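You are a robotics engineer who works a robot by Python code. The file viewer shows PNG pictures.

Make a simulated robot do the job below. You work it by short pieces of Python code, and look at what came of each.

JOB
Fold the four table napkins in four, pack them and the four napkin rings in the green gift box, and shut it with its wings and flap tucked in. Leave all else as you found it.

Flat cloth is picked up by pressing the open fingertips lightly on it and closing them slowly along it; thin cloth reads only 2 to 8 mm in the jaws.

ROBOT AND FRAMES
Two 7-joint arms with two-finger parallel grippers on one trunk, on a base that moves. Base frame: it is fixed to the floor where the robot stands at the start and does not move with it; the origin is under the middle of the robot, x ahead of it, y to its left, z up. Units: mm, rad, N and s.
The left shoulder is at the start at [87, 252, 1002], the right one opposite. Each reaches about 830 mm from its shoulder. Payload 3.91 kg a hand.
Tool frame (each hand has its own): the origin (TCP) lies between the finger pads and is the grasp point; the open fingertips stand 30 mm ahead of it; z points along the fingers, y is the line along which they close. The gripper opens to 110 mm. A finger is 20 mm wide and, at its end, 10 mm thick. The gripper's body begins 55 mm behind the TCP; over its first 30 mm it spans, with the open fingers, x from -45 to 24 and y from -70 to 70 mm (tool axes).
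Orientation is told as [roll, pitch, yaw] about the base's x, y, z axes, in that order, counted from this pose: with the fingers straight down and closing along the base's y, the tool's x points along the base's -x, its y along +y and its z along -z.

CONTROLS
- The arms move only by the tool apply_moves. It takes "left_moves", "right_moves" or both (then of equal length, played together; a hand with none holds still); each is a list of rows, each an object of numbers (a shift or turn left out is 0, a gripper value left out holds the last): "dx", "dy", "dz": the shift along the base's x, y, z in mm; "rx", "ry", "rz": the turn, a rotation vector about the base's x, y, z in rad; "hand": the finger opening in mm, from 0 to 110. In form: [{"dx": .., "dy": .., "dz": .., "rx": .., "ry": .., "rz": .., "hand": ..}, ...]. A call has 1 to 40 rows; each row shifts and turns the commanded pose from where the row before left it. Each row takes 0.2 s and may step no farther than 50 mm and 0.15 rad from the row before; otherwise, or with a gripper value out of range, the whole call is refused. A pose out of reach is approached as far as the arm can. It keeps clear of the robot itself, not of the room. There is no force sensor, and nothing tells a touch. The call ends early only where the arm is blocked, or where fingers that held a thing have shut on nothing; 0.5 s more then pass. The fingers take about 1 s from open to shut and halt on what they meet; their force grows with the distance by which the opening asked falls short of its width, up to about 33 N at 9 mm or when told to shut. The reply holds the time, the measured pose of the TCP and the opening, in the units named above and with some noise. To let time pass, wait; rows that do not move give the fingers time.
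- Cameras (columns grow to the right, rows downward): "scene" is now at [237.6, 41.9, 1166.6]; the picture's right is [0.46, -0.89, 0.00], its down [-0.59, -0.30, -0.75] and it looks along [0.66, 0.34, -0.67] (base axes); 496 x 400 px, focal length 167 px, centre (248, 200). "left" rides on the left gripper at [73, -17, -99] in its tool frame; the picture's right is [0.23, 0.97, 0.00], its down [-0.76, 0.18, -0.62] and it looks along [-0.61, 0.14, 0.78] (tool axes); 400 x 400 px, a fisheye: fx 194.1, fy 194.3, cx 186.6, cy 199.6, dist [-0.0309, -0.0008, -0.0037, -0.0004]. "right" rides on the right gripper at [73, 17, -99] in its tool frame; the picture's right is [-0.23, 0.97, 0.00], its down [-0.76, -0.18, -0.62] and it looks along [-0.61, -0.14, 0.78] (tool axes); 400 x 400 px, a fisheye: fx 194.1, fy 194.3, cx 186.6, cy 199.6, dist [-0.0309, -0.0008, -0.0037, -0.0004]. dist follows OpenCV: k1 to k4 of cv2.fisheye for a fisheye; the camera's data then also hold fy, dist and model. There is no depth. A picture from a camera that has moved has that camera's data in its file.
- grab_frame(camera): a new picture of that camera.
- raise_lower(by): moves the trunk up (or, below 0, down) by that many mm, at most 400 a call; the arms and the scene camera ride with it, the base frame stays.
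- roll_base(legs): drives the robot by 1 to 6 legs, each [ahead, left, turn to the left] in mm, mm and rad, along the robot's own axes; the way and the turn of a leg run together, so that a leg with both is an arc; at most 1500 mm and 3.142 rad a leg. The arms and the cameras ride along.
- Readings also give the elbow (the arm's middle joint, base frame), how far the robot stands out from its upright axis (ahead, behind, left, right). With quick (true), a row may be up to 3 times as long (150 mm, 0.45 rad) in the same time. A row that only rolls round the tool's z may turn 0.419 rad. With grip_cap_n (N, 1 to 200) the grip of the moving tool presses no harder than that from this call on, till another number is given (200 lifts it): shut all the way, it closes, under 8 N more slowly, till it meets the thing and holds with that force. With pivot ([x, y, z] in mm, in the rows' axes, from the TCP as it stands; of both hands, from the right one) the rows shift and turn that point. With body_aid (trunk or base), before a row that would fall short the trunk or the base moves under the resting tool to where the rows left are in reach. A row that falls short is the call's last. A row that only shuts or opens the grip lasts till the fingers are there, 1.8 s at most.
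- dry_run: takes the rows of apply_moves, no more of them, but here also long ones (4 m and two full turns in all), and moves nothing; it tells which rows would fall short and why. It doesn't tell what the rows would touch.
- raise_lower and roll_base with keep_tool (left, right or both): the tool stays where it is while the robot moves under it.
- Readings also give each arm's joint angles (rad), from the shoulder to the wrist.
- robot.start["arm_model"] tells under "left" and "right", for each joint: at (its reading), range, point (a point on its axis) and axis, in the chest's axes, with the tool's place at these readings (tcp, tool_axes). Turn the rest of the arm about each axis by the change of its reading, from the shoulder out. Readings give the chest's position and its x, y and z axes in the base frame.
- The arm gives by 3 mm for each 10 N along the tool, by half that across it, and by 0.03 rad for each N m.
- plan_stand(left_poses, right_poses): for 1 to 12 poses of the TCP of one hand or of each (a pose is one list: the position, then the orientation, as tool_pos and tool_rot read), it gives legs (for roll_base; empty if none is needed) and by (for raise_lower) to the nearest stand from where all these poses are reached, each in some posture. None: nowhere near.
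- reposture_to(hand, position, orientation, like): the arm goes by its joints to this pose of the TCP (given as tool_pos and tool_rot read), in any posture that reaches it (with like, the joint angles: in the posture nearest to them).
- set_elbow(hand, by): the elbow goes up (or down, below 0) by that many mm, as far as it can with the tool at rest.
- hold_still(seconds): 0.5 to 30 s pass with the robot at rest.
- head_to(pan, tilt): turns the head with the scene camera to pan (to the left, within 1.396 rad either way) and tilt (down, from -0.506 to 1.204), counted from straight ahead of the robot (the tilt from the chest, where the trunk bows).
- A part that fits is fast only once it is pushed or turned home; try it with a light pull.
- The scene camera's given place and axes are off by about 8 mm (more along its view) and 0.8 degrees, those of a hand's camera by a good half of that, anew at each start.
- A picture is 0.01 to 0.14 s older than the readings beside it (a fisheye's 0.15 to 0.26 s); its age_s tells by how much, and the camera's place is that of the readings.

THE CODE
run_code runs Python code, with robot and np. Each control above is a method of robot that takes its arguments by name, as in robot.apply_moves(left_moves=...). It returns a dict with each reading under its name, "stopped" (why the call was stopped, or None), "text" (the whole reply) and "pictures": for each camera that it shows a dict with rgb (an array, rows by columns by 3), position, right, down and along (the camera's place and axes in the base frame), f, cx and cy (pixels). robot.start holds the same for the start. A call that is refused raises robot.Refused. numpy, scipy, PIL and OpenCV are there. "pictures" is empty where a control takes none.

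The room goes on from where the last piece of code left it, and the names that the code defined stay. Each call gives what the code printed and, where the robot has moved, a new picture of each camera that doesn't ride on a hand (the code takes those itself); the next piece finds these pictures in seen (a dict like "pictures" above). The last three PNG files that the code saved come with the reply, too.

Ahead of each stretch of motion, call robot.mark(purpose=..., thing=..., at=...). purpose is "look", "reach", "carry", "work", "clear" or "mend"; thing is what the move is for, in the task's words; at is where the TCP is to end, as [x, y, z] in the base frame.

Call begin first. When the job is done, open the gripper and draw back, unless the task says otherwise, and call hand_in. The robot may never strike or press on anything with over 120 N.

Request:
begin()

```text
The code runs in /workdir/runs/start0.
time_s: 0.0
left_tool_pos: [371.6, 473.2, 1038.7]
left_tool_rot: [0.002, 0.009, 0.002]
left_grip_width: 109.8
left_joint angles: [0.857, 2.093, 0.068, 1.88, 2.161, -1.709, 0.305]
left_elbow: [76.9, 539.0, 1171.9]
right_tool_pos: [428.7, 48.9, 1037.7]
right_tool_rot: [0.007, -0.003, 0.004]
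right_grip_width: 109.8
right_joint angles: [2.665, 0.082, -1.435, 1.515, 2.037, -1.749, 1.506]
right_elbow: [382.9, -250.1, 1157.9]
trunk travel left (down, up): [-261.0, 253.0]
robot x, y, heading: [-0.3, 2.2, -0.001]
stands out: [480.0, 320.0, 620.0, 320.0]
chest position: [71.0, -0.0, 1013.8]
chest axes: [[0.8129, 0.0, -0.5824], [0.0, 1.0, 0.0], [0.5824, 0.0, 0.8129]]
head pan, tilt: [0.473, 0.728]
at 0 s; pictures: scene
```

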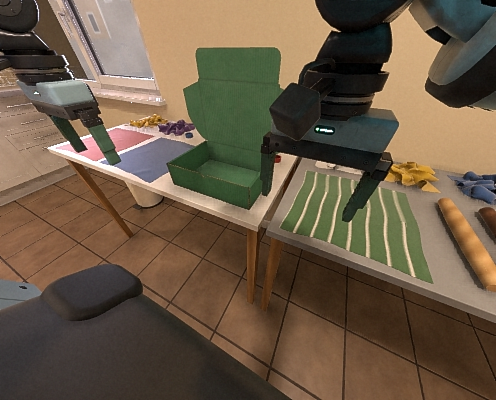

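```python
import numpy as np, cv2, json
from PIL import Image
print(robot.start.keys())
for k,v in robot.start.items():
    if k not in('pictures','text'): print(k, v)
def save(p,name,s=2):
    im=Image.fromarray(p['rgb']); im=im.resize((im.width*s,im.height*s),Image.LANCZOS); im.save(name)
for c in ['scene','left','right']:
    r=robot.grab_frame(camera=c)
    p=r['pictures'][c]
    print({k:v for k,v in p.items() if k!='rgb'})
    save(p,c+'.png',3 if c=='scene' else 2)
print([m for m in dir(robot) if not m.startswith('_')])
```

```text
dict_keys(['stopped', 'text', 'time_s', 'left_tool_pos', 'left_tool_rot', 'left_grip_width', 'left_joint angles', 'left_elbow', 'right_tool_pos', 'right_tool_rot', 'right_grip_width', 'right_joint angles', 'right_elbow', 'trunk travel left (down, up)', 'robot x, y, heading', 'stands out', 'chest position', 'chest axes', 'head pan, tilt', 'pictures', 'arm_model'])
stopped None
time_s 0.0
left_tool_pos [371.6, 473.2, 1038.7]
left_tool_rot [0.002, 0.009, 0.002]
left_grip_width 109.8
left_joint angles [0.857, 2.093, 0.068, 1.88, 2.161, -1.709, 0.305]
left_elbow [76.9, 539.0, 1171.9]
right_tool_pos [428.7, 48.9, 1037.7]
right_tool_rot [0.007, -0.003, 0.004]
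right_grip_width 109.8
right_joint angles [2.665, 0.082, -1.435, 1.515, 2.037, -1.749, 1.506]
right_elbow [382.9, -250.1, 1157.9]
trunk travel left (down, up) [-261.0, 253.0]
robot x, y, heading [-0.3, 2.2, -0.001]
stands out [480.0, 320.0, 620.0, 320.0]
chest position [71.0, -0.0, 1013.8]
chest axes [[0.8129, 0.0, -0.5824], [0.0, 1.0, 0.0], [0.5824, 0.0, 0.8129]]
head pan, tilt [0.473, 0.728]
arm_model {'left': {'at': [0.85765, 2.09317, 0.06842, 1.88059, 2.16037, -1.7092, 0.30543], 'range': [[-1.15192, 2.96706], [-0.40143, 2.56563], [-2.56563, 2.56563], [0.03491, 2.51327], [-2.86234, 2.86234], [-2.00713, 2.00713], [-3.00197, 3.00197]], 'point': [[20.0, 182.0, 0.0], [20.0, 252.0, 0.0], [-17.7, 338.5, 32.6], [-87.4, 539.4, 132.4], [-24.4, 534.7, 213.5], [120.6, 472.7, 350.5], [152.3, 472.8, 305.6]], 'axis': [[0.0, -1.0, 0.0], [0.6542, 0.0, 0.7563], [0.3774, -0.8666, -0.3265], [0.6986, 0.4978, -0.514], [-0.694, 0.2967, -0.656], [-0.2437, -0.9542, -0.1736], [-0.5751, -0.0019, 0.8181]], 'slides': [False, False, False, False, False, False, False], 'tcp': [229.9, 473.1, 195.1], 'tool_axes': [[-0.8181, -0.0015, -0.5751], [-0.0024, 1.0, 0.0007], [0.5751, 0.0019, -0.8181]]}, 'right': {'at': [2.66582, 0.08238, -1.43379, 1.51495, 2.0368, -1.74882, 1.50639], 'range': [[-1.15192, 2.96706], [-0.40143, 2.56563], [-2.56563, 2.56563], [0.03491, 2.51327], [-2.86234, 2.86234], [-2.00713, 2.00713], [-3.00197, 3.00197]], 'point': [[20.0, -182.0, 0.0], [20.0, -252.0, 0.0], [65.6, -260.2, 88.4], [169.4, -249.7, 298.9], [177.5, -157.4, 343.3], [165.3, 47.5, 381.8], [197.5, 47.9, 337.2]], 'axis': [[0.0, -1.0, 0.0], [0.8889, 0.0, -0.4581], [0.4565, -0.0822, 0.8859], [-0.8857, -0.1361, 0.4438], [-0.0584, 0.9812, 0.1842], [0.8094, -0.0615, 0.584], [0.5855, 0.0065, -0.8107]], 'slides': [False, False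, False, False, False, False, False], 'tcp': [276.5, 48.8, 227.7], 'tool_axes': [[-0.8107, -0.003, -0.5855], [-0.0062, 1.0, 0.0035], [0.5855, 0.0065, -0.8107]]}}
{'position': array([ 237.6,   41.9, 1166.6]), 'right': array([ 0.4554, -0.8903,  0.    ]), 'down': array([-0.5921, -0.3029, -0.7467]), 'along': array([ 0.6648,  0.3401, -0.6651]), 'f': 166.6, 'cx': 248.0, 'cy': 200.0, 'age_s': 0.03}
{'position': array([ 299. ,  455.7, 1137.5]), 'right': array([-0.2286,  0.9735,  0.0035]), 'down': array([0.7668, 0.1778, 0.6167]), 'along': array([ 0.5998,  0.1438, -0.7872]), 'f': 194.1, 'cx': 186.6, 'cy': 199.6, 'fy': 194.3, 'dist': array([-0.0309, -0.0008, -0.0037, -0.0004]), 'model': 'fisheye', 'age_s': 0.25}
{'position': array([ 355. ,   65.3, 1137. ]), 'right': array([0.2243, 0.9745, 0.007 ]), 'down': array([ 0.7596, -0.1794,  0.6251]), 'along': array([ 0.6105, -0.1349, -0.7805]), 'f': 194.1, 'cx': 186.6, 'cy': 199.6, 'fy': 194.3, 'dist': array([-0.0309, -0.0008, -0.0037, -0.0004]), 'model': 'fisheye', 'age_s': 0.218}
['Refused', 'start']
at 0 s; pictures: scene.png, left.png, right.png
```

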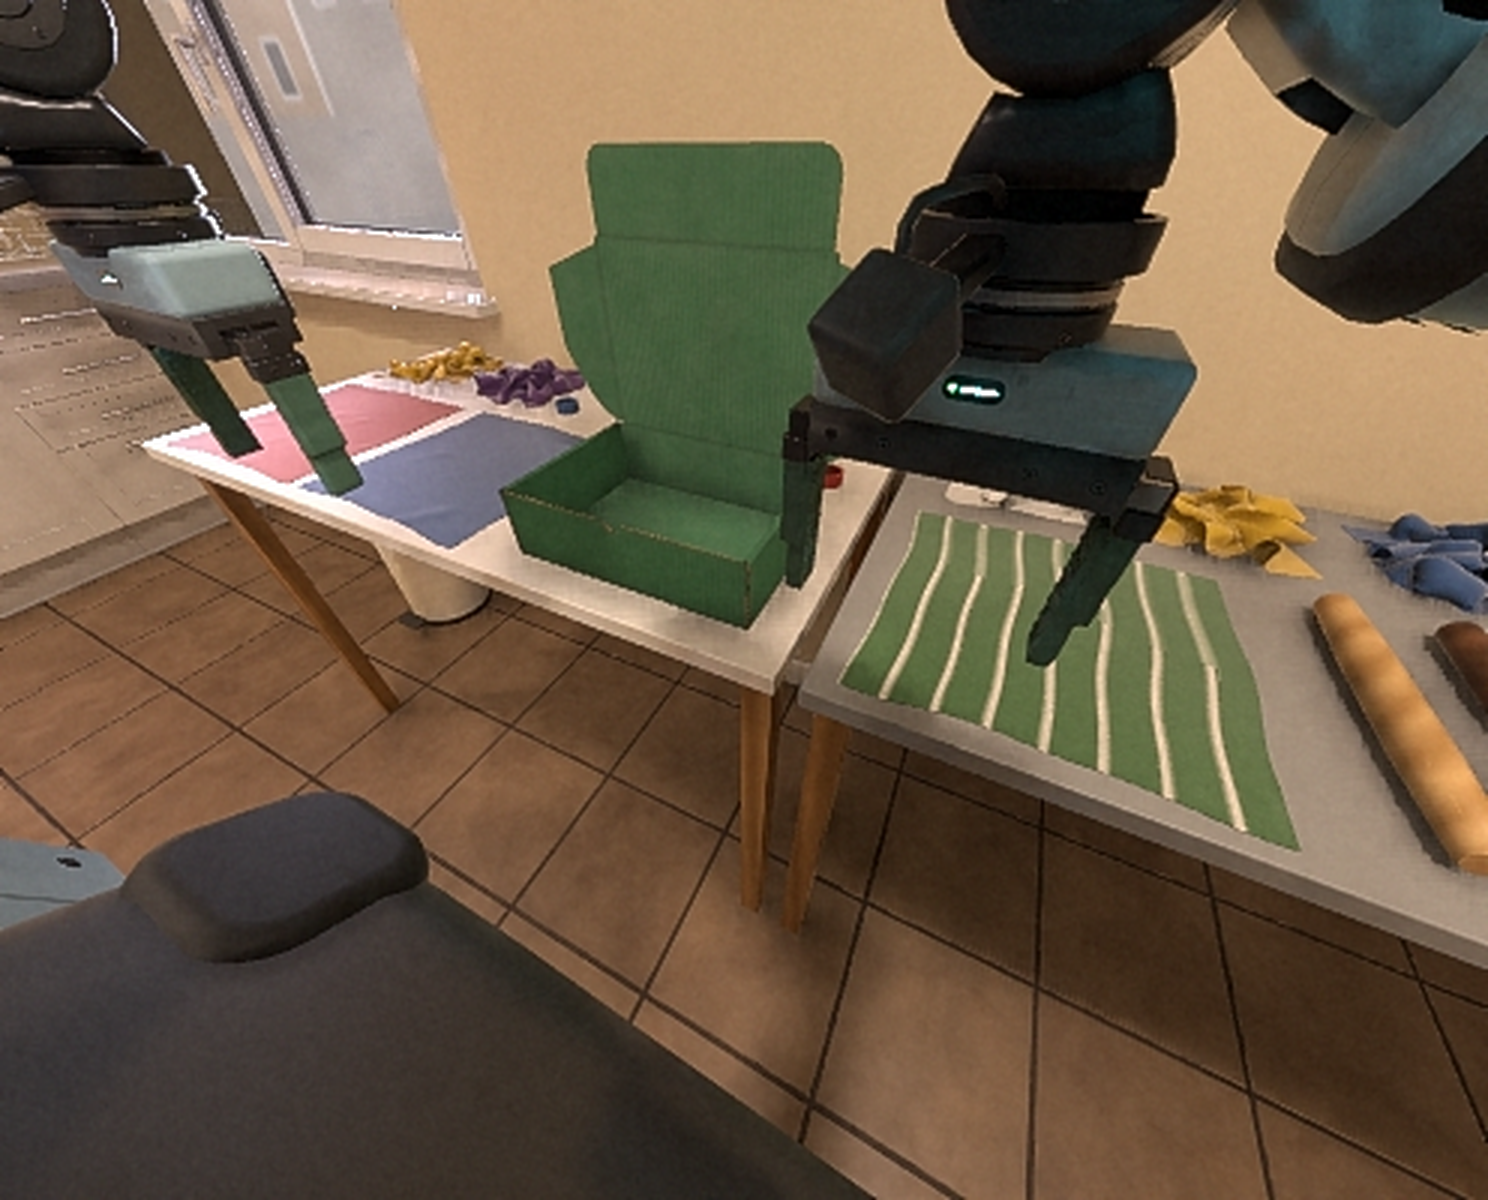

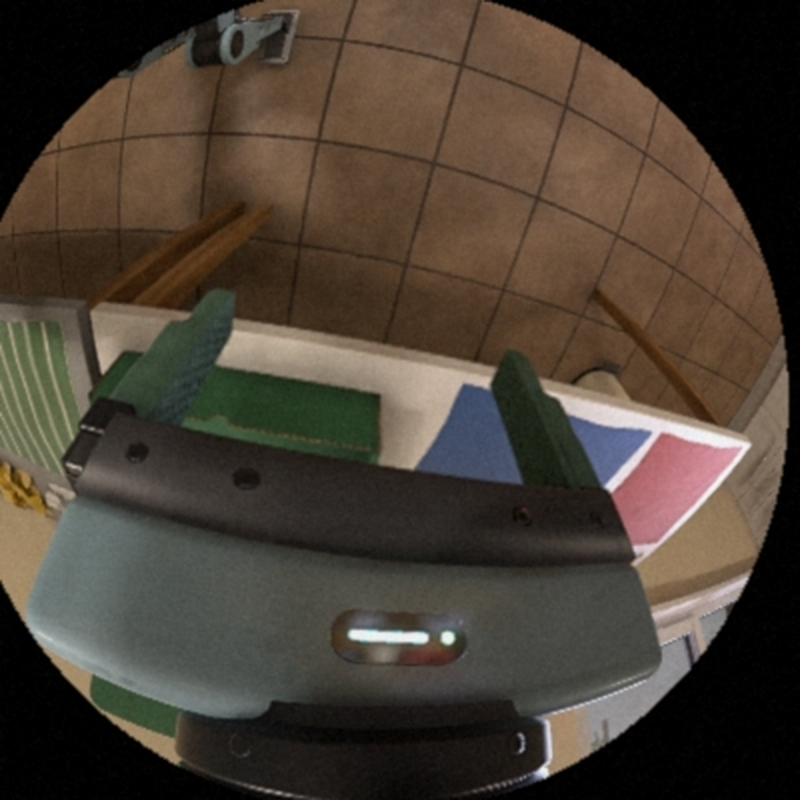

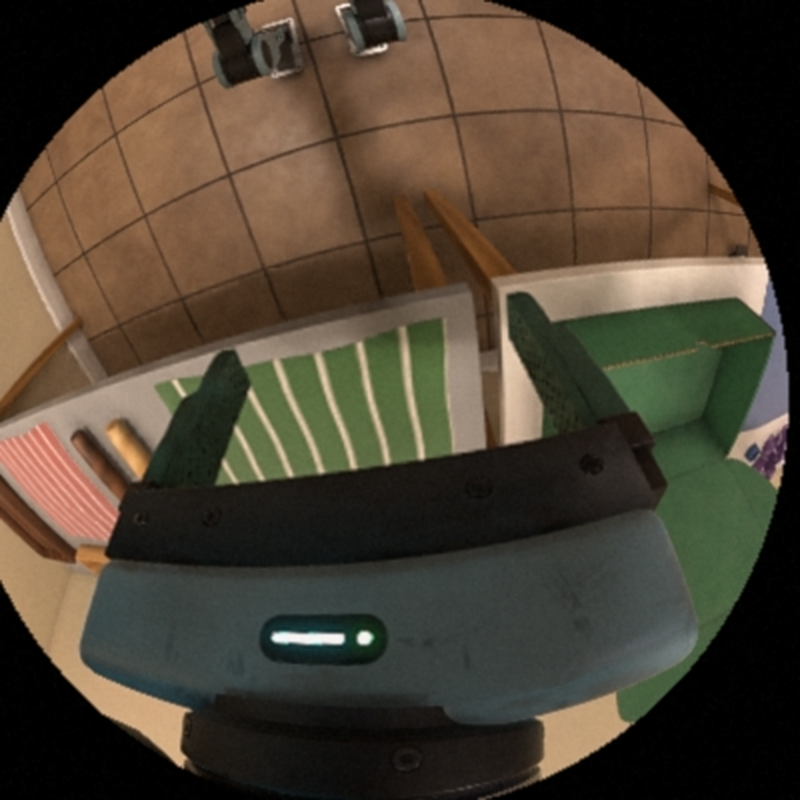

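```python
def grab(c='scene',n=1):
    ps=[robot.grab_frame(camera=c)['pictures'][c] for _ in range(n)]
    p=dict(ps[-1]); p['rgb']=np.mean([q['rgb'].astype(float) for q in ps],0).round().astype(np.uint8); return p
def crop(p,name,box=None,s=4):
    im=Image.fromarray(p['rgb'])
    if box: im=im.crop(box)
    im=im.resize((int(im.width*s),int(im.height*s)),Image.BICUBIC); im.save(name)
def ray(p,u,v):
    x=(u-p['cx'])/p['f']; y=(v-p['cy'])/p.get('fy',p['f'])
    if p.get('model')=='fisheye':
        td=np.hypot(x,y); t=td; k=p['dist']
        for _ in range(20):
            t=td/(1+k[0]*t**2+k[1]*t**4+k[2]*t**6+k[3]*t**8)
        s=np.sin(t)/max(td,1e-9); d=np.array([x*s,y*s,np.cos(t)])
    else: d=np.array([x,y,1.])
    d=d[0]*np.array(p['right'])+d[1]*np.array(p['down'])+d[2]*np.array(p['along'])
    return d/np.linalg.norm(d)
def onz(p,u,v,z):
    d=ray(p,u,v); o=np.array(p['position']); return o+d*(z-o[2])/d[2]
def proj(p,P):
    q=np.atleast_2d(np.array(P,float))-np.array(p['position'])
    x=q@np.array(p['right']); y=q@np.array(p['down']); z=q@np.array(p['along'])
    if p.get('model')=='fisheye':
        r=np.hypot(x,y); t=np.arctan2(r,z); k=p['dist']; td=t*(1+k[0]*t**2+k[1]*t**4+k[2]*t**6+k[3]*t**8)
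        r=np.maximum(r,1e-9); a=x/r*td; b=y/r*td
    else:
        z=np.where(z>1,z,np.nan); a=x/z; b=y/z
    o=np.stack([a*p['f']+p['cx'], b*p.get('fy',p['f'])+p['cy']],-1)
    return o[0] if np.ndim(P)==1 else o
def tri(obs):
    A=np.zeros((3,3)); b=np.zeros(3)
    for p,u,v in obs:
        d=ray(p,u,v); M=np.eye(3)-np.outer(d,d); A+=M; b+=M@np.array(p['position'])
    X=np.linalg.solve(A,b)
    return X,[np.round(proj(p,X)-[u,v],1) for p,u,v in obs]
S0=grab('scene',6); L0=grab('left',4); R0=grab('right',4)
robot.mark(purpose='look',thing='tables with napkins, rings and gift box',at=[371,473,1038])
robot.head_to(pan=-0.7,tilt=0.3)
S2=grab('scene',6)
robot.head_to(pan=0.9,tilt=0.2)
S1=grab('scene',6)
crop(S1,'a.png',None,3); crop(S2,'b.png',None,3)
print({k:v for k,v in S1.items() if k!='rgb'})
print({k:v for k,v in S2.items() if k!='rgb'})
```

```text
{'position': array([ 220.3,   81. , 1219.5]), 'right': array([ 0.7824, -0.6228,  0.    ]), 'down': array([-0.1237, -0.1554, -0.9801]), 'along': array([ 0.6104,  0.7668, -0.1986]), 'f': 166.6, 'cx': 248.0, 'cy': 200.0, 'age_s': 0.028}
{'position': array([ 235.2,  -66.9, 1208.9]), 'right': array([-0.6448, -0.7644,  0.    ]), 'down': array([-0.227 ,  0.1915, -0.9549]), 'along': array([ 0.7299, -0.6157, -0.297 ]), 'f': 166.6, 'cx': 248.0, 'cy': 200.0, 'age_s': 0.017}
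at 4 s; pictures: scene, a.png, b.png
```

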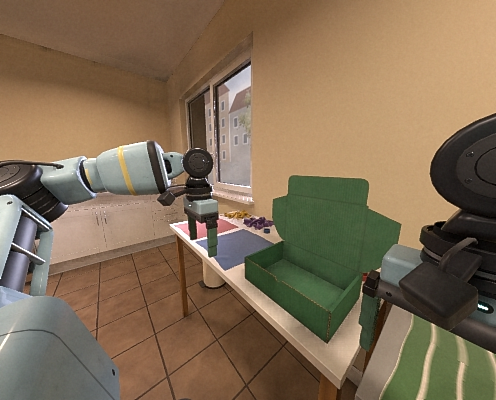

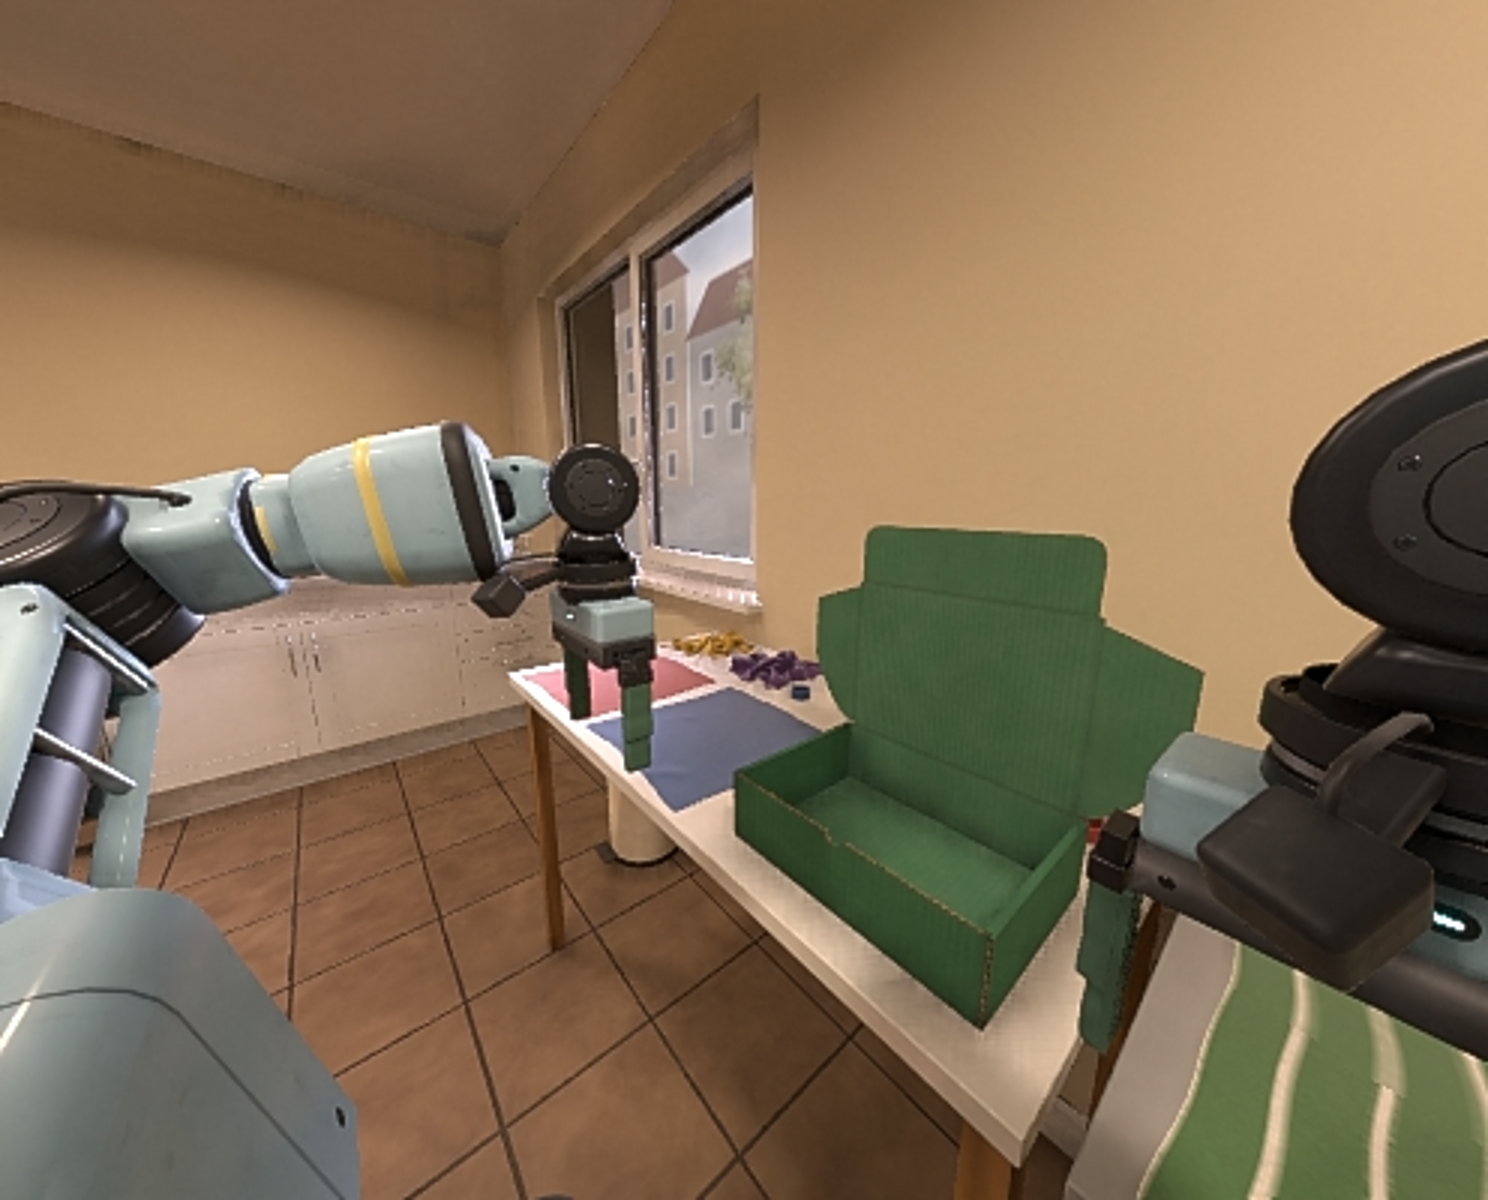

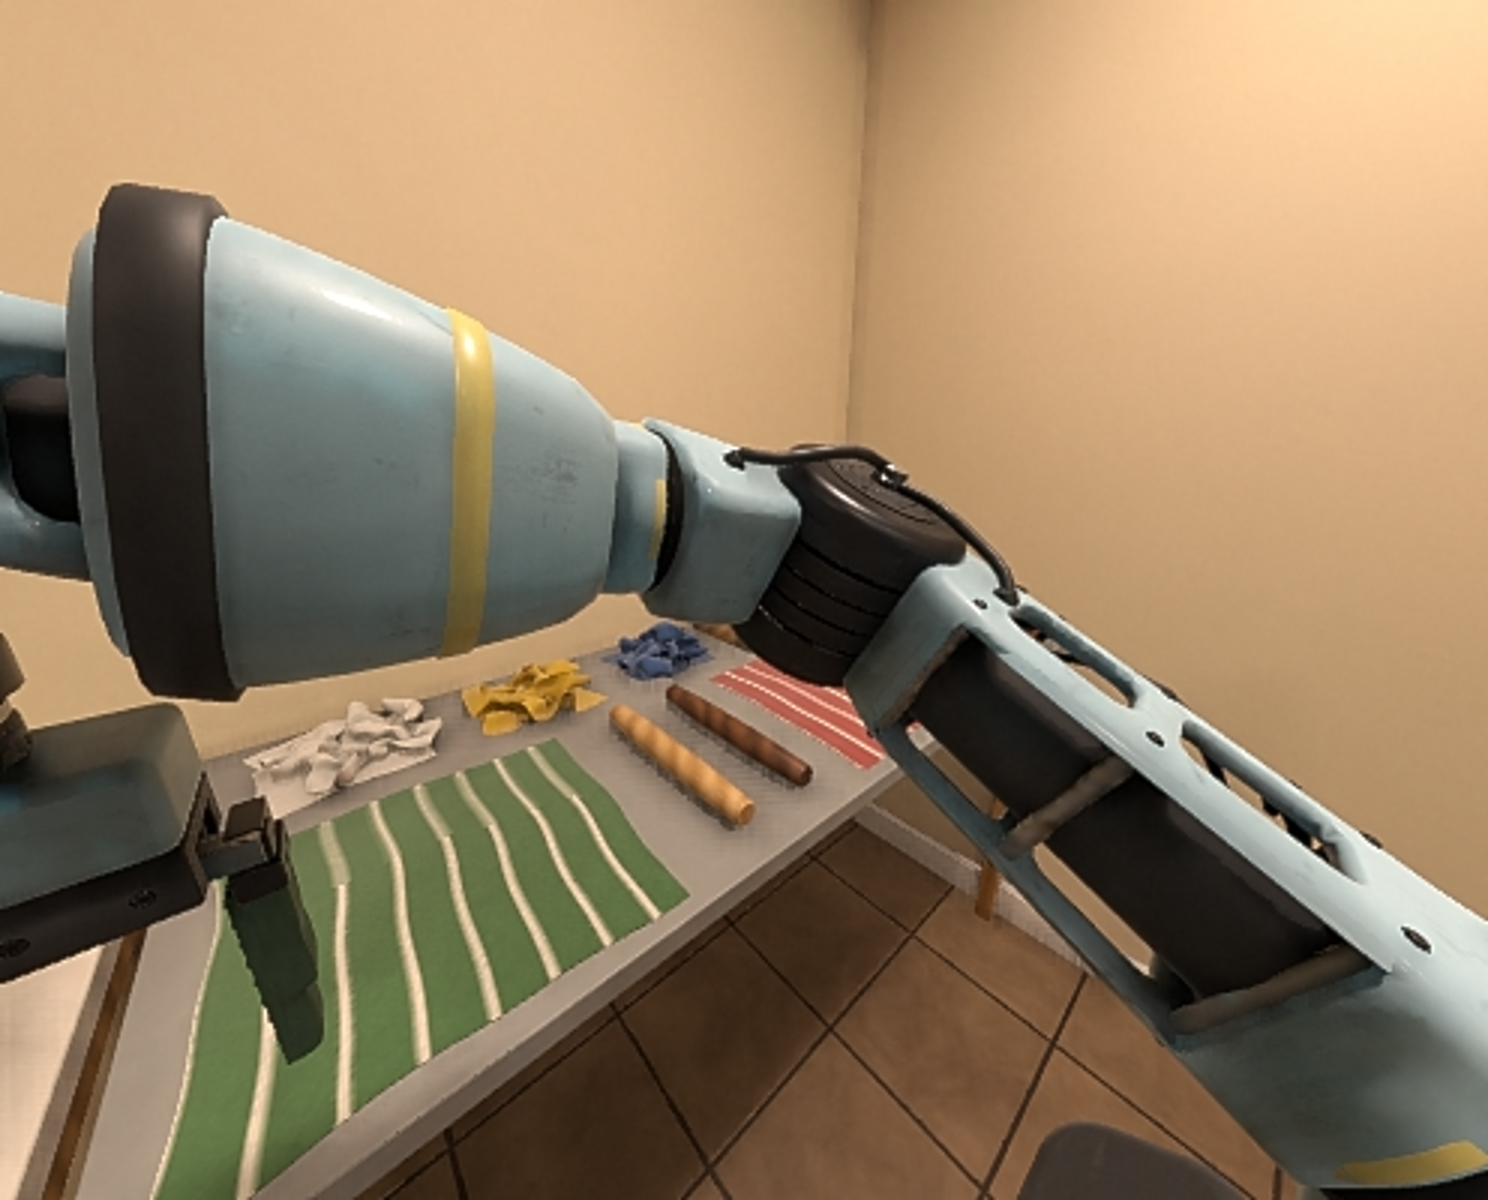

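```python
def gcrop(p,name,box,s=6,step=20,pts=None):
    im=np.array(Image.fromarray(p['rgb']).crop(box).resize((int((box[2]-box[0])*s),int((box[3]-box[1])*s)),Image.BICUBIC))
    im=np.ascontiguousarray(im)
    if step:
      for u in range(-(-box[0]//step)*step,box[2],step):
        x=int((u-box[0]+.5)*s); cv2.line(im,(x,0),(x,8),(255,255,0),1); cv2.putText(im,str(u),(x-12,22),0,0.42,(255,255,0),1)
        for v in range(-(-box[1]//step)*step,box[3],step):
            y=int((v-box[1]+.5)*s); cv2.circle(im,(x,y),1,(0,255,255),-1)
      for v in range(-(-box[1]//step)*step,box[3],step):
        y=int((v-box[1]+.5)*s); cv2.line(im,(0,y),(8,y),(255,255,0),1); cv2.putText(im,str(v),(10,y+4),0,0.42,(255,255,0),1)
    if pts is not None:
        for q in np.atleast_2d(proj(p,np.array(pts))):
            if np.isfinite(q).all(): cv2.drawMarker(im,(int((q[0]-box[0]+.5)*s),int((q[1]-box[1]+.5)*s)),(255,0,0),cv2.MARKER_CROSS,9,1)
    Image.fromarray(im).save(name)
gcrop(S0,'a.png',(40,40,320,240),5,10*2)
gcrop(S1,'b.png',(160,165,410,395),5,20)
gcrop(R0,'c.png',(200,100,400,300),6,20)
```

```text
at 4 s; pictures: a.png, b.png, c.png
```

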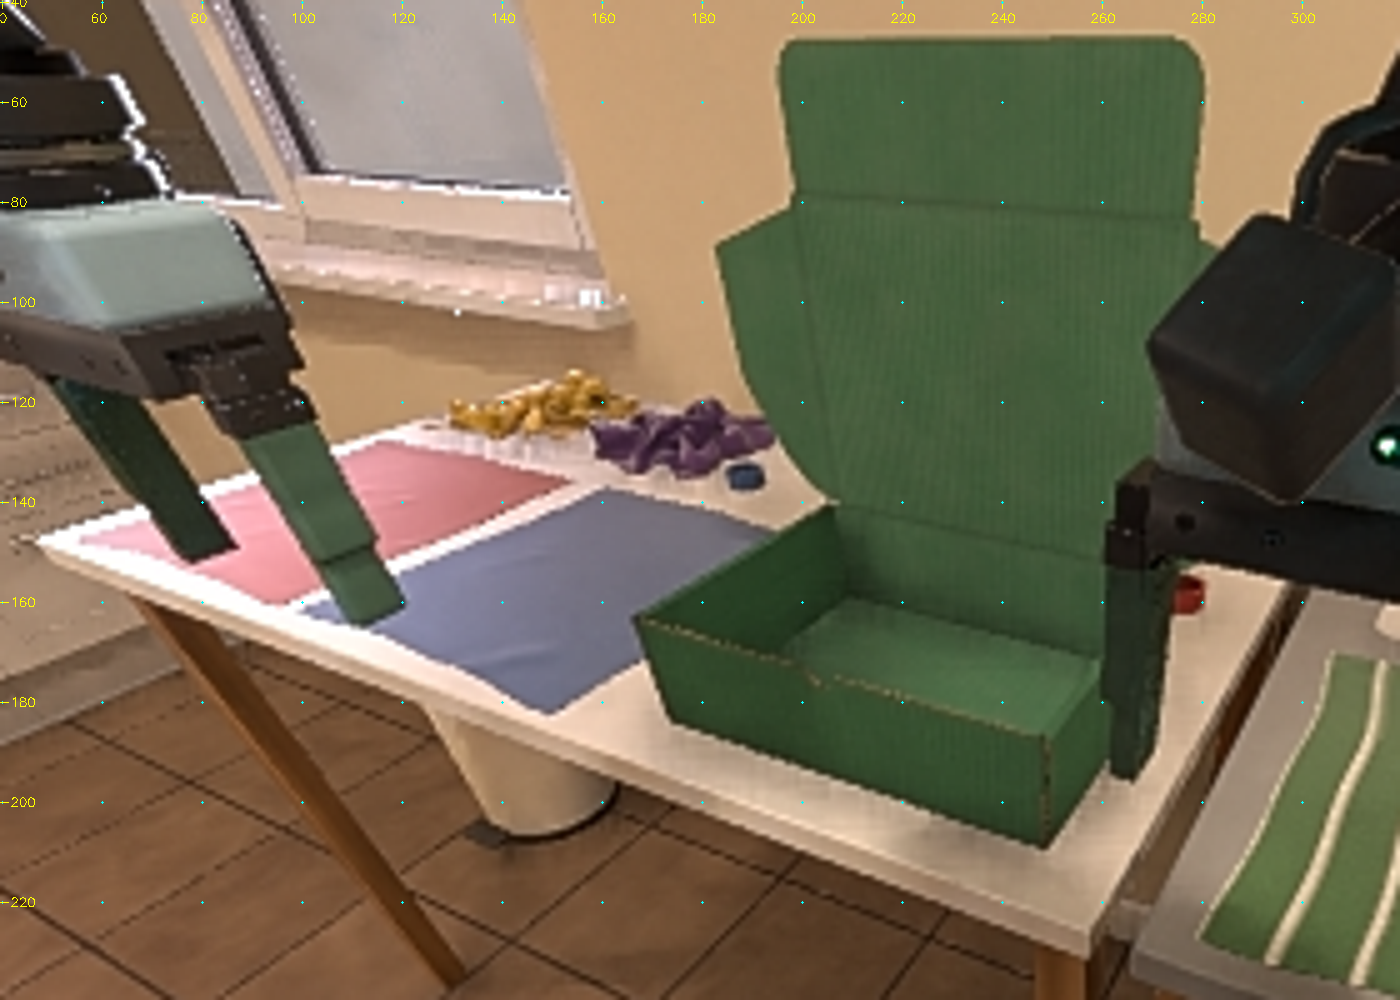

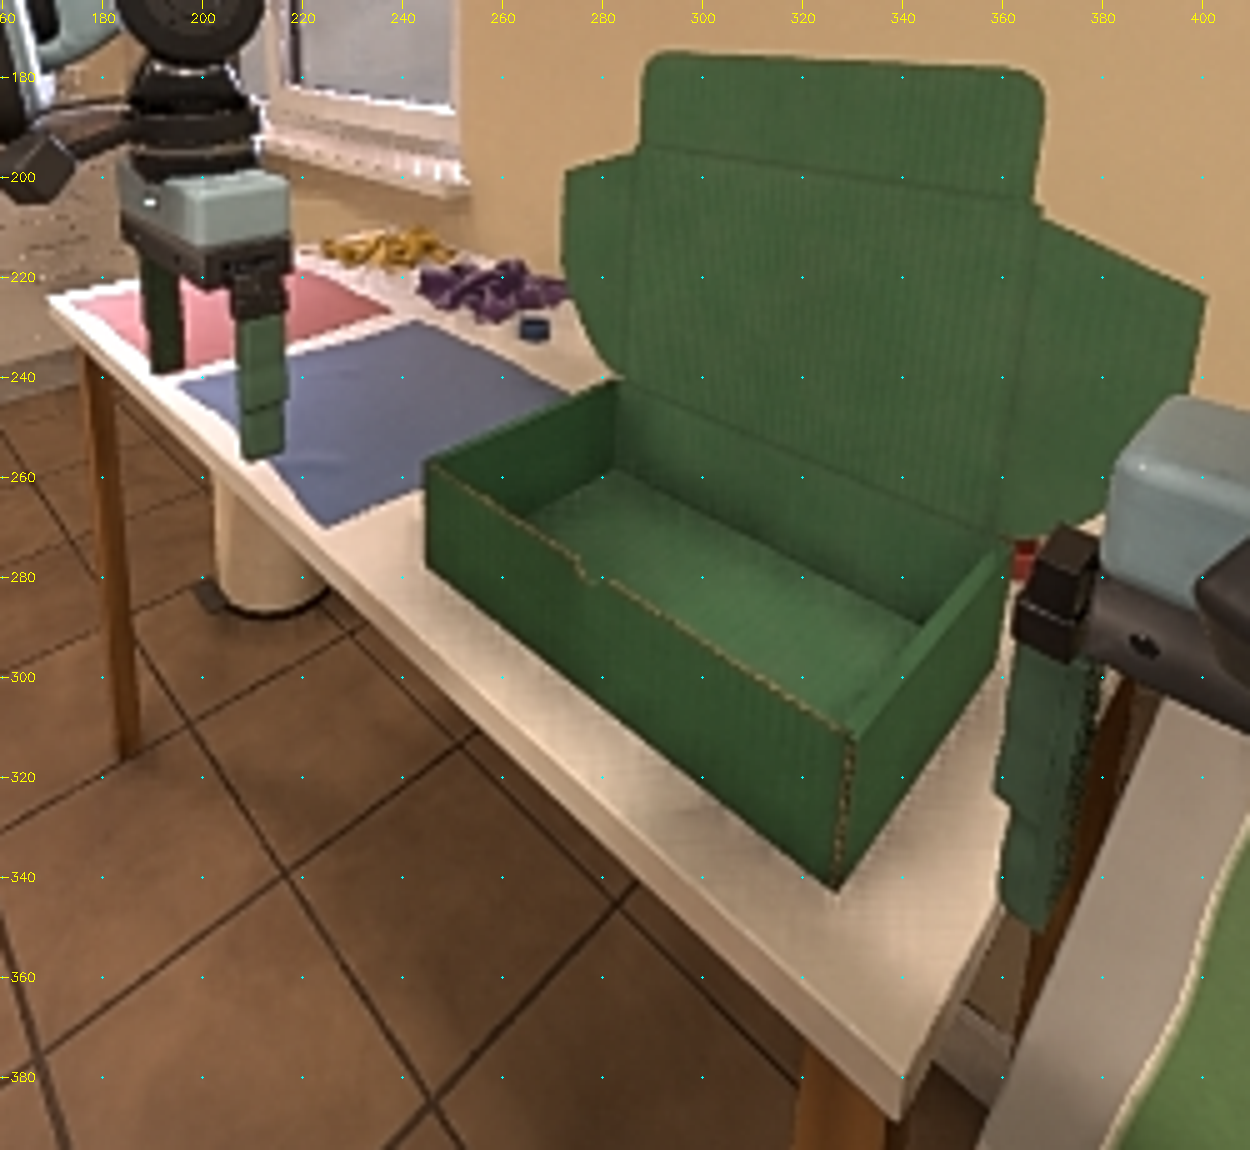

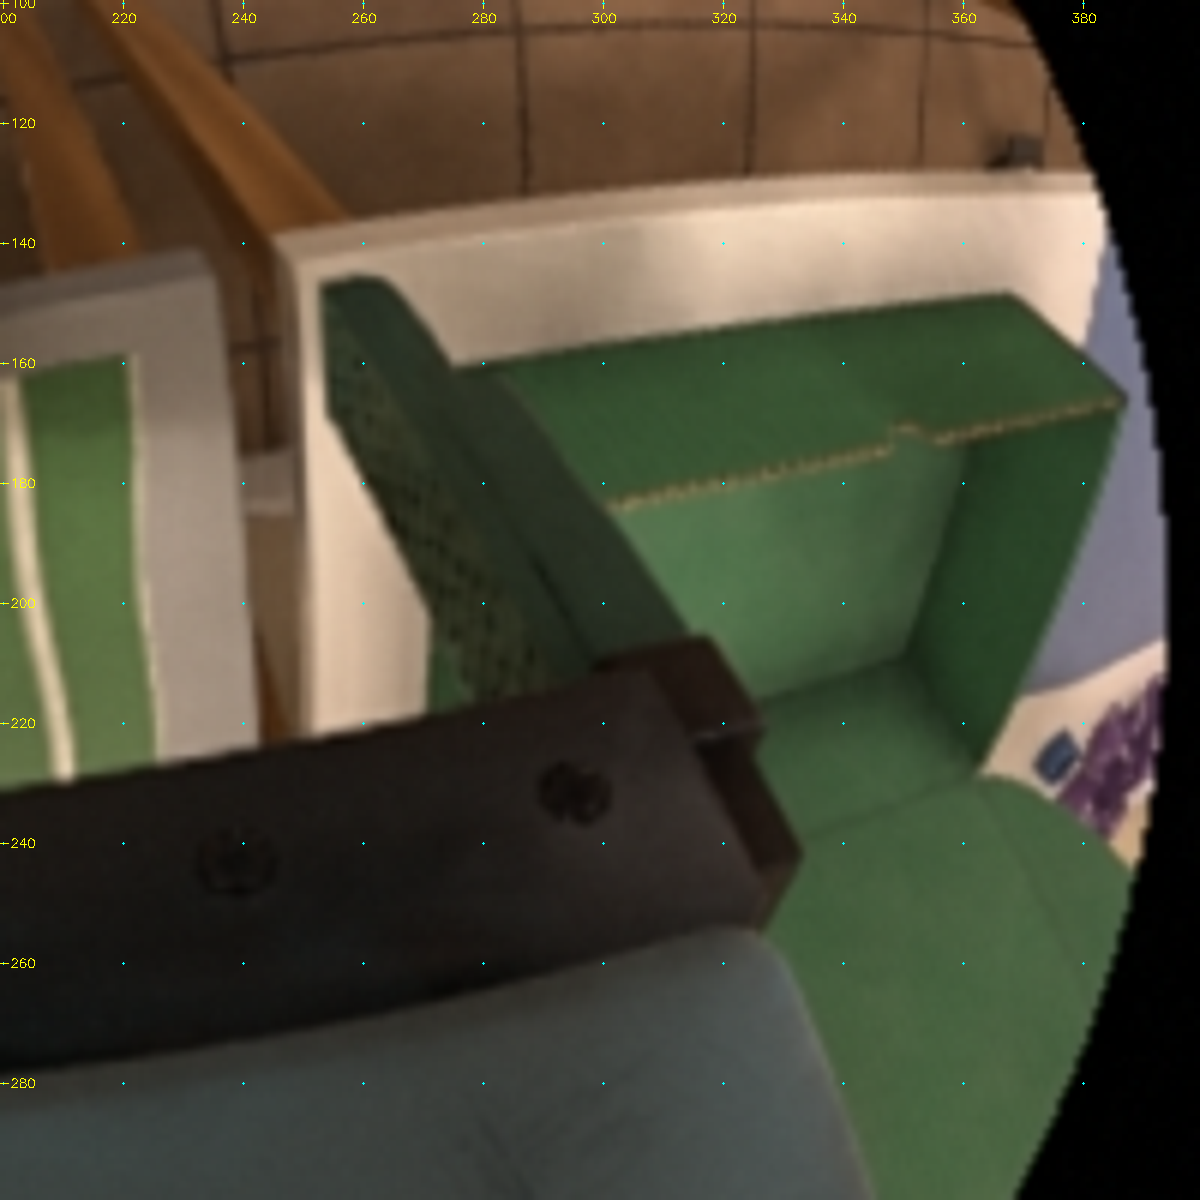

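```python
def c2(box,s,x,y): return (box[0]+x/s-.5, box[1]+y/s-.5)
a=lambda x,y:(S0,)+c2((40,40),5,x,y); b=lambda x,y:(S1,)+c2((160,165),5,x,y); c=lambda x,y:(R0,)+c2((200,100),6,x,y)
l=lambda x,y:(L0,x/2-.5,y/2-.5)
for n,o in dict(
 tabFR=[a(1090,928),b(903,1070),c(301,268),l(93,312)],
 tabFL=[a(35,540),b(48,298),l(750,441)],
 boxFLb=[a(672,720),b(427,567),c(1010,294),l(380,395)],
 boxFLt=[a(636,617),b(427,459),c(1127,400),l(381,455)],
 boxFRb=[a(1045,847),b(836,890),l(124,351)],
 boxFRt=[a(1046,735),b(850,737)],
 hingeL=[a(835,504),b(618,379),c(978,778)],
 blueFR=[a(548,714),b(328,527),l(464,384)],
 blueFL=[a(298,607),b(177,382),l(651,432)],
 ringB=[a(745,477),b(535,329),c(1056,756)],
 lidTL=[a(793,195),b(636,148)],
 lidTR=[a(1197,220),b(1041,205)],
 ).items():
    X,e=tri(o); print(n,X.round(),e)
```

```text
tabFR [519. 161. 795.] [array([-1.8,  1.1]), array([1.2, 7.7]), array([2. , 1.2]), array([-1.2,  4.3])]
tabFL [ 475. 1264.  824.] [array([-2.1, -0.5]), array([0.5, 1.1]), array([0.1, 1.2])]
boxFLb [557. 522. 801.] [array([-2. , -0.1]), array([0. , 1.8]), array([-0.7, -0.2]), array([-0.8,  3.5])]
boxFLt [559. 523. 888.] [array([-2.3, -0.9]), array([0.3, 2. ]), array([-0.9, -0.3]), array([-0.5,  3.3])]
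boxFRb [561. 211. 804.] [array([-1.7,  0.2]), array([0.4, 4.8]), array([-0.9,  4.2])]
boxFRt [638. 245. 827.] [array([-0.2,  0.1]), array([ 0.2, -0.1])]
hingeL [829. 567. 863.] [array([-1.1, -1.1]), array([0.4, 0.4]), array([-0.9, -0.4])]
blueFR [520. 609. 802.] [array([-1.5, -0.2]), array([-0.4,  2.1]), array([-0.8,  3.6])]
blueFL [523. 928. 811.] [array([-2. , -0.1]), array([0.2, 1.3]), array([-0.4,  2.4])]
ringB [1000.  853.  781.] [array([-0.6, -0.5]), array([0.1, 0.5]), array([-0.3,  0.3])]
lidTL [ 887.  604. 1084.] [array([-0.4,  0.4]), array([ 0.4, -0.2])]
lidTR [ 910.  266. 1084.] [array([-0.2,  0.1]), array([ 0.2, -0.1])]
at 4 s; pictures: none, as the robot has not moved
```

```python
from scipy.spatial.transform import Rotation as Rot, Slerp
RD=np.diag([-1.,1,-1])
def Rm(rpy): return Rot.from_euler('xyz',rpy).as_matrix()@RD
def rpy(R): return Rot.from_matrix(R@RD).as_euler('xyz')
ST={}
def upd(r):
    for k,v in r.items():
        if k not in('pictures',): ST[k]=v
    return r
upd(robot.grab_frame(camera='scene')); print(ST.keys())
upd({k:v for k,v in robot.start.items()})
def pose(h): return np.array(ST[h+'_tool_pos'],float),Rm(ST[h+'_tool_rot'])
def show():
    for h in('left','right'): print(h,ST[h+'_tool_pos'],ST[h+'_tool_rot'],'w',ST[h+'_grip_width'],'q',ST[h+'_joint angles'],'elb',ST[h+'_elbow'])
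    print('base',ST['robot x, y, heading'],'chest',ST['chest position'],'trunk',ST['trunk travel left (down, up)'],'stop',ST['stopped'],'t',ST['time_s'])
def mkrows(wps,start=None,v=45,w=0.14):
    # wps: list of dict(left=(pos,R,hand),right=(...),v=mm per row,n=min rows)
    cur={h:list(start[h]) if start and h in start else list(pose(h)) for h in('left','right')}
    hs=[h for h in('left','right') if any(h in q for q in wps)]
    rows={h:[] for h in hs}; gw={h:ST[h+'_grip_width'] for h in hs}
    for q in wps:
        n=q.get('n',1); seg={}
        for h in hs:
            t=q.get(h,(None,None,None)); t=tuple(t)+(None,)*(3-len(t))
            P=cur[h][0] if t[0] is None else np.array(t[0],float)
            R=cur[h][1] if t[1] is None else (Rm(t[1]) if np.ndim(t[1])==1 else np.array(t[1]))
            d=P-cur[h][0]; rv=Rot.from_matrix(R@cur[h][1].T).as_rotvec()
            n=max(n,int(np.ceil(np.linalg.norm(d)/q.get('v',v))),int(np.ceil(np.linalg.norm(rv)/q.get('w',w))))
            seg[h]=(d,rv,t[2]); cur[h]=[P,R]
        for h in hs:
            d,rv,g=seg[h]
            for i in range(n):
                row=dict(zip(['dx','dy','dz','rx','ry','rz'],[float(x) for x in np.r_[d/n,rv/n]]))
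                if g is not None: row['hand']=float(np.clip(gw[h]+(g-gw[h])*(i+1)/n if q.get('ramp') else g,0,110))
                rows[h].append(row)
            if g is not None: gw[h]=g
    return rows,cur
def go(wps,start=None,v=45,w=0.14,quiet=False,**kw):
    rows,cur=mkrows(wps,start,v,w); N=len(next(iter(rows.values())))
    for i in range(0,N,40):
        r=upd(robot.apply_moves(**{h+'_moves':x[i:i+40] for h,x in rows.items()},**kw))
        if r['stopped']: print('STOPPED',r['stopped']); break
    if not quiet: show()
    return r
def dry(wps,start=None,v=4000,w=3):
    rows,cur=mkrows(wps,start,v,w)
    r=robot.dry_run(**{h+'_moves':x for h,x in rows.items()}); return r['text']
def roll(legs,**kw):
    r=upd(robot.roll_base(legs=legs,**kw)); show(); return r
def head(p,t): return upd(robot.head_to(pan=p,tilt=t))
print(dry([dict(right=([380,-400,1040],[0,0,0]))]))
robot.mark(purpose='look',thing='table napkins',at=[480,450,1040])
r=go([dict(right=([380,-400,1040],[0,0,0]))])
print(r['text'])
roll([[100,850,0]])
head(0,0.65)
S3=grab('scene',6); crop(S3,'a.png',None,3)
```

```text
dict_keys(['stopped', 'text', 'taken'])
right hand would fall short: row 1 (row 1: joint 1, 6 at its end (1 is at the shoulder); short by 20.0 mm and 0.0 rad; another posture of the arm reaches the last pose; with body_aid the robot looks for a place from which the rows are in reach)
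left [371.7, 473.6, 1038.7] [0.002, 0.009, 0.002] w 109.8 q [0.859, 2.094, 0.068, 1.88, 2.161, -1.71, 0.305] elb [76.9, 539.0, 1171.9]
right [382.7, -380.0, 1038.8] [0.002, -0.005, 0.003] w 109.8 q [2.96, 1.285, -1.698, 2.014, 2.054, -2.009, 0.824] elb [177.9, -563.0, 1083.9]
base [-0.2, 2.3, -0.001] chest [71.1, 0.4, 1013.6] trunk [-261.0, 253.0] stop None t 6.5
time_s: 6.5
left_tool_pos: [371.7, 473.6, 1038.7]
left_tool_rot: [0.002, 0.009, 0.002]
left_grip_width: 109.8
left_joint angles: [0.859, 2.094, 0.068, 1.88, 2.161, -1.71, 0.305]
left_elbow: [76.9, 539.0, 1171.9]
right_tool_pos: [382.7, -380.0, 1038.8]
right_tool_rot: [0.002, -0.005, 0.003]
right_grip_width: 109.8
right_joint angles: [2.96, 1.285, -1.698, 2.014, 2.054, -2.009, 0.824]
right_elbow: [177.9, -563.0, 1083.9]
right hand out of reach, approached as far as the arm can: row 11 (row 11: joint 1, 6 at its end (1 is at the shoulder); short by 20.0 mm and 0.0 rad)
right joints allow a turn about the tool's z of: [2.094, -3.84]
trunk travel left (down, up): [-261.0, 253.0]
robot x, y, heading: [-0.2, 2.3, -0.001]
stands out: [440.0, 320.0, 620.0, 630.0]
chest position: [71.1, 0.4, 1013.6]
chest axes: [[0.8127, -0.0001, -0.5826], [-0.0001, 1.0, -0.0003], [0.5826, 0.0003, 0.8127]]
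head pan, tilt: [0.899, 0.201]
left [467.4, 1319.0, 1038.7] [0.002, 0.009, 0.002] w 109.8 q [0.859, 2.093, 0.068, 1.88, 2.161, -1.71, 0.305] elb [173.1, 1386.1, 1172.1]
right [478.5, 466.1, 1038.8] [0.0, -0.005, 0.003] w 109.8 q [2.958, 1.281, -1.696, 2.016, 2.053, -2.011, 0.827] elb [275.1, 283.9, 1085.1]
base [95.6, 846.2, -0.003] chest [166.8, 845.9, 1013.7] trunk [-261.0, 253.0] stop None t 14.4
at 16 s; pictures: scene, a.png
```

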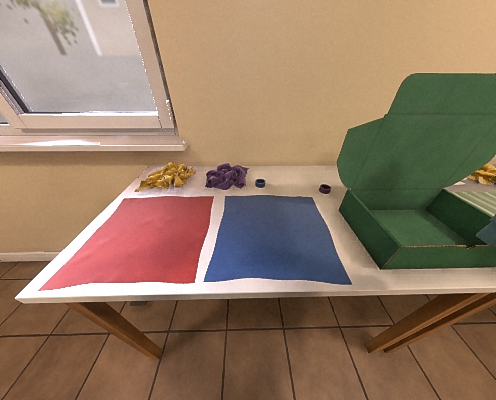

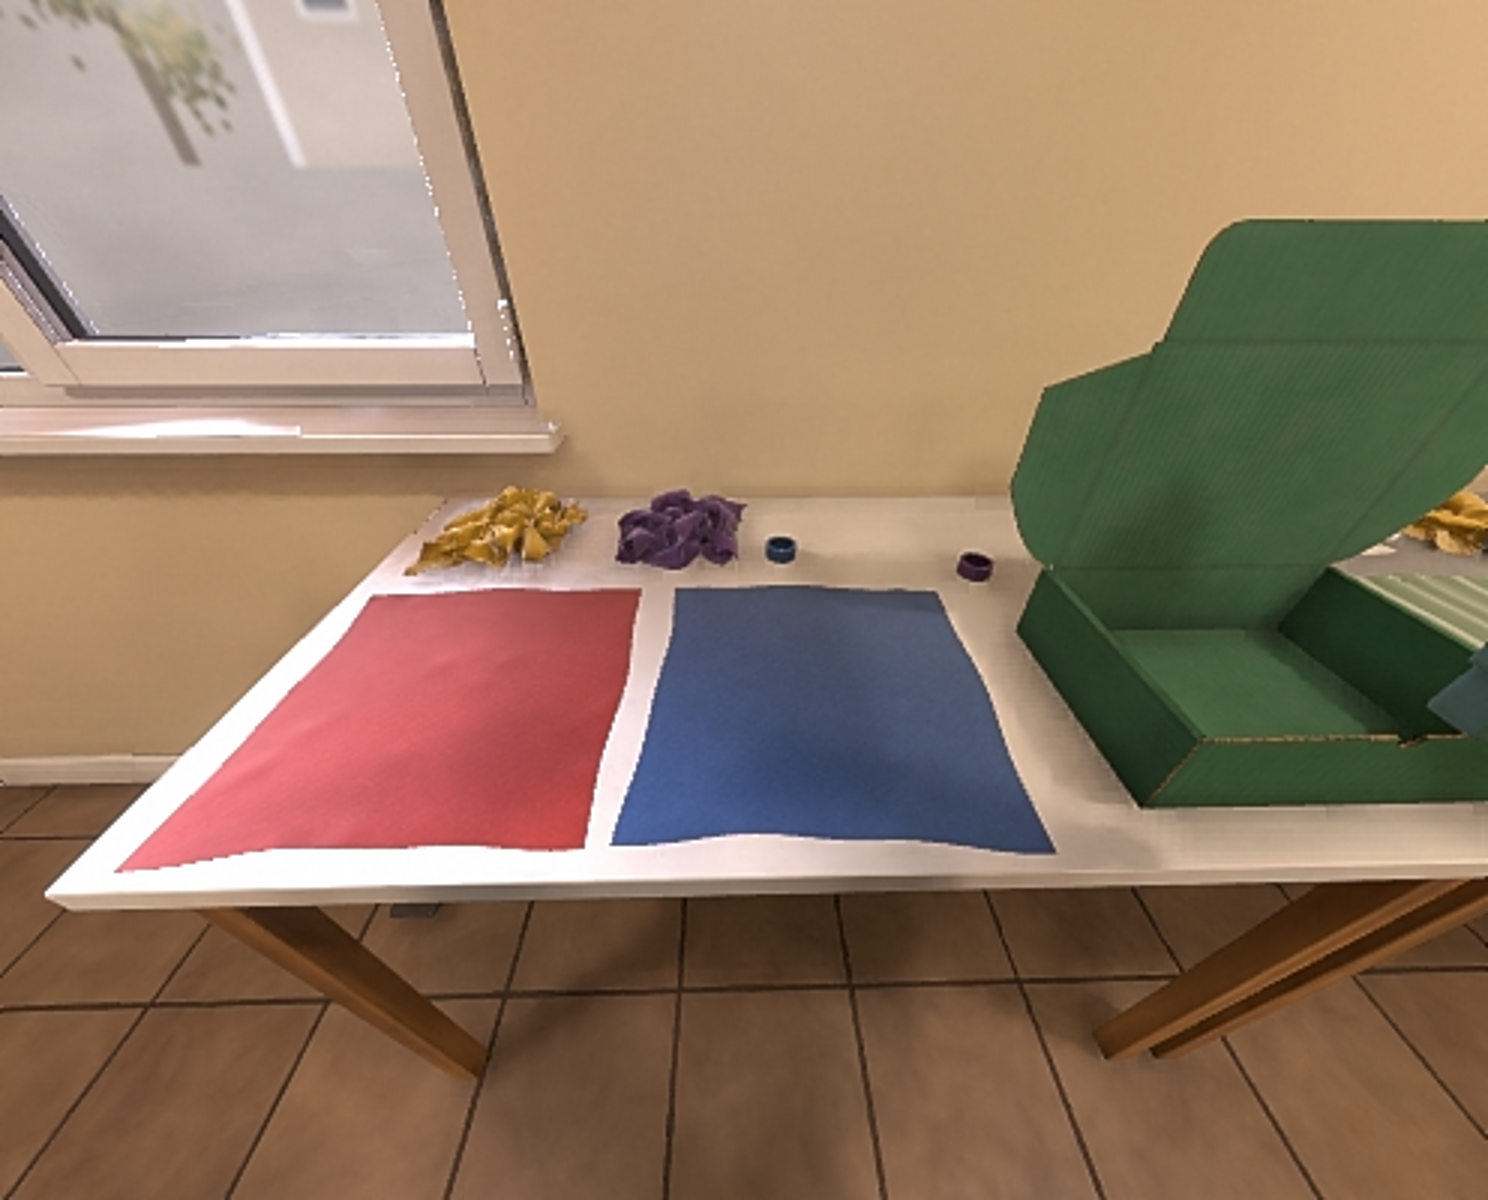

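```python
def top(p,z,xr,yr,s=1.,name=None,step=50,pts=None):
    xs=xr[1]-(np.arange(int((xr[1]-xr[0])*s))+.5)/s; ys=yr[1]-(np.arange(int((yr[1]-yr[0])*s))+.5)/s
    X,Y=np.meshgrid(xs,ys,indexing='ij'); q=proj(p,np.stack([X.ravel(),Y.ravel(),np.full(X.size,z)],1))
    q=np.nan_to_num(q,nan=-10).astype(np.float32).reshape(X.shape+(2,))
    im=cv2.remap(p['rgb'],q[...,0].copy(),q[...,1].copy(),cv2.INTER_CUBIC); raw=im.copy()
    if name:
        for x in range(int(-(-xr[0]//step)*step),int(xr[1]),step):
            v=int((xr[1]-x)*s); cv2.putText(im,str(x),(2,v+4),0,0.42,(0,0,0),3); cv2.putText(im,str(x),(2,v+4),0,0.42,(255,255,0),1)
            for y in range(int(-(-yr[0]//step)*step),int(yr[1]),step): cv2.drawMarker(im,(int((yr[1]-y)*s),v),(0,255,255),cv2.MARKER_CROSS,5,1)
        for y in range(int(-(-yr[0]//step)*step),int(yr[1]),step):
            u=int((yr[1]-y)*s); cv2.putText(im,str(y),(u-15,12),0,0.42,(0,0,0),3); cv2.putText(im,str(y),(u-15,12),0,0.42,(255,255,0),1)
        if pts is not None:
            for P in pts: cv2.circle(im,(int((yr[1]-P[1])*s),int((xr[1]-P[0])*s)),4,(0,255,0),1)
        Image.fromarray(im).save(name)
    return raw
d=lambda x,y:(S3,x/3-.5,y/3-.5)
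for n,o in dict(
 tabFL=[a(35,540),b(48,298),l(750,441),d(46,893)],
 boxFLb=[a(672,720),c(1010,294),l(380,395),d(1145,806)],
 boxFLt=[a(636,617),c(1127,400),l(381,455),d(1202,739)],
 hingeL=[a(835,504),b(618,379),c(978,778),d(1048,568)],
 blueFR=[a(548,714),l(464,384),d(1056,852)],
 blueFL=[a(298,607),l(651,432),d(611,845)],
 blueBL=[a(608,488),b(420,320),d(676,590)],
 ringB=[a(745,477),b(535,329),c(1056,756),d(781,549)],
 lidTL=[a(793,195),b(636,148),d(1160,344)],
 wingL=[a(715,247),b(566,171),d(1044,388)],
 ).items():
    X,e=tri(o); print(n,X.round(),e)
print({k:v for k,v in S3.items() if k!='rgb'})
top(S3,800,(450,1200),(150,1400),1.1,'a.png')
gcrop(S3,'b.png',(125,150,275,200),9,10)
L3=grab('left',4);R3=grab('right',4)
Image.fromarray(np.hstack([L3['rgb'],R3['rgb']])).resize((1600,800),Image.BICUBIC).save('c.png')
```

```text
tabFL [ 492. 1329.  803.] [array([-0.8, -0.3]), array([0.8, 0.9]), array([0.3, 2.2]), array([-3.5,  4.9])]
boxFLb [561. 525. 797.] [array([-1.2,  0. ]), array([-1.4,  0.4]), array([-0.1,  4.1]), array([1.5, 3.6])]
boxFLt [564. 526. 884.] [array([-1.4, -0.4]), array([-1.8,  0.1]), array([0.4, 3.3]), array([1.5, 2.5])]
hingeL [788. 530. 885.] [array([-1. , -1.4]), array([1.2, 1. ]), array([ 0.1, -1.1]), array([-0.2, -0.3])]
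blueFR [527. 613. 793.] [array([0. , 0.5]), array([-0.6,  3.9]), array([0.8, 3.6])]
blueFL [533. 949. 796.] [array([-0.3,  0.7]), array([-0.5,  2.5]), array([-0.3,  2.3])]
blueBL [867. 937. 799.] [array([-0.9, -0.7]), array([0.5, 0.7]), array([-0.1, -0.1])]
ringB [950. 798. 809.] [array([-0.5, -0.8]), array([0.7, 0.8]), array([ 0.4, -0.1]), array([-0.2,  0.2])]
lidTL [ 785.  520. 1100.] [array([-1.6, -0.7]), array([1.1, 1. ]), array([ 0.1, -1. ])]
wingL [ 784.  600. 1066.] [array([-1.2, -1.2]), array([0.7, 1.2]), array([-0. , -0.7])]
{'position': array([ 347.2,  846.5, 1173.8]), 'right': array([ 0.001, -1.   ,  0.   ]), 'down': array([-6.038e-01, -6.000e-04, -7.971e-01]), 'along': array([ 0.7971,  0.0008, -0.6038]), 'f': 166.6, 'cx': 248.0, 'cy': 200.0, 'age_s': 0.031}
at 16 s; pictures: a.png, b.png, c.png
```

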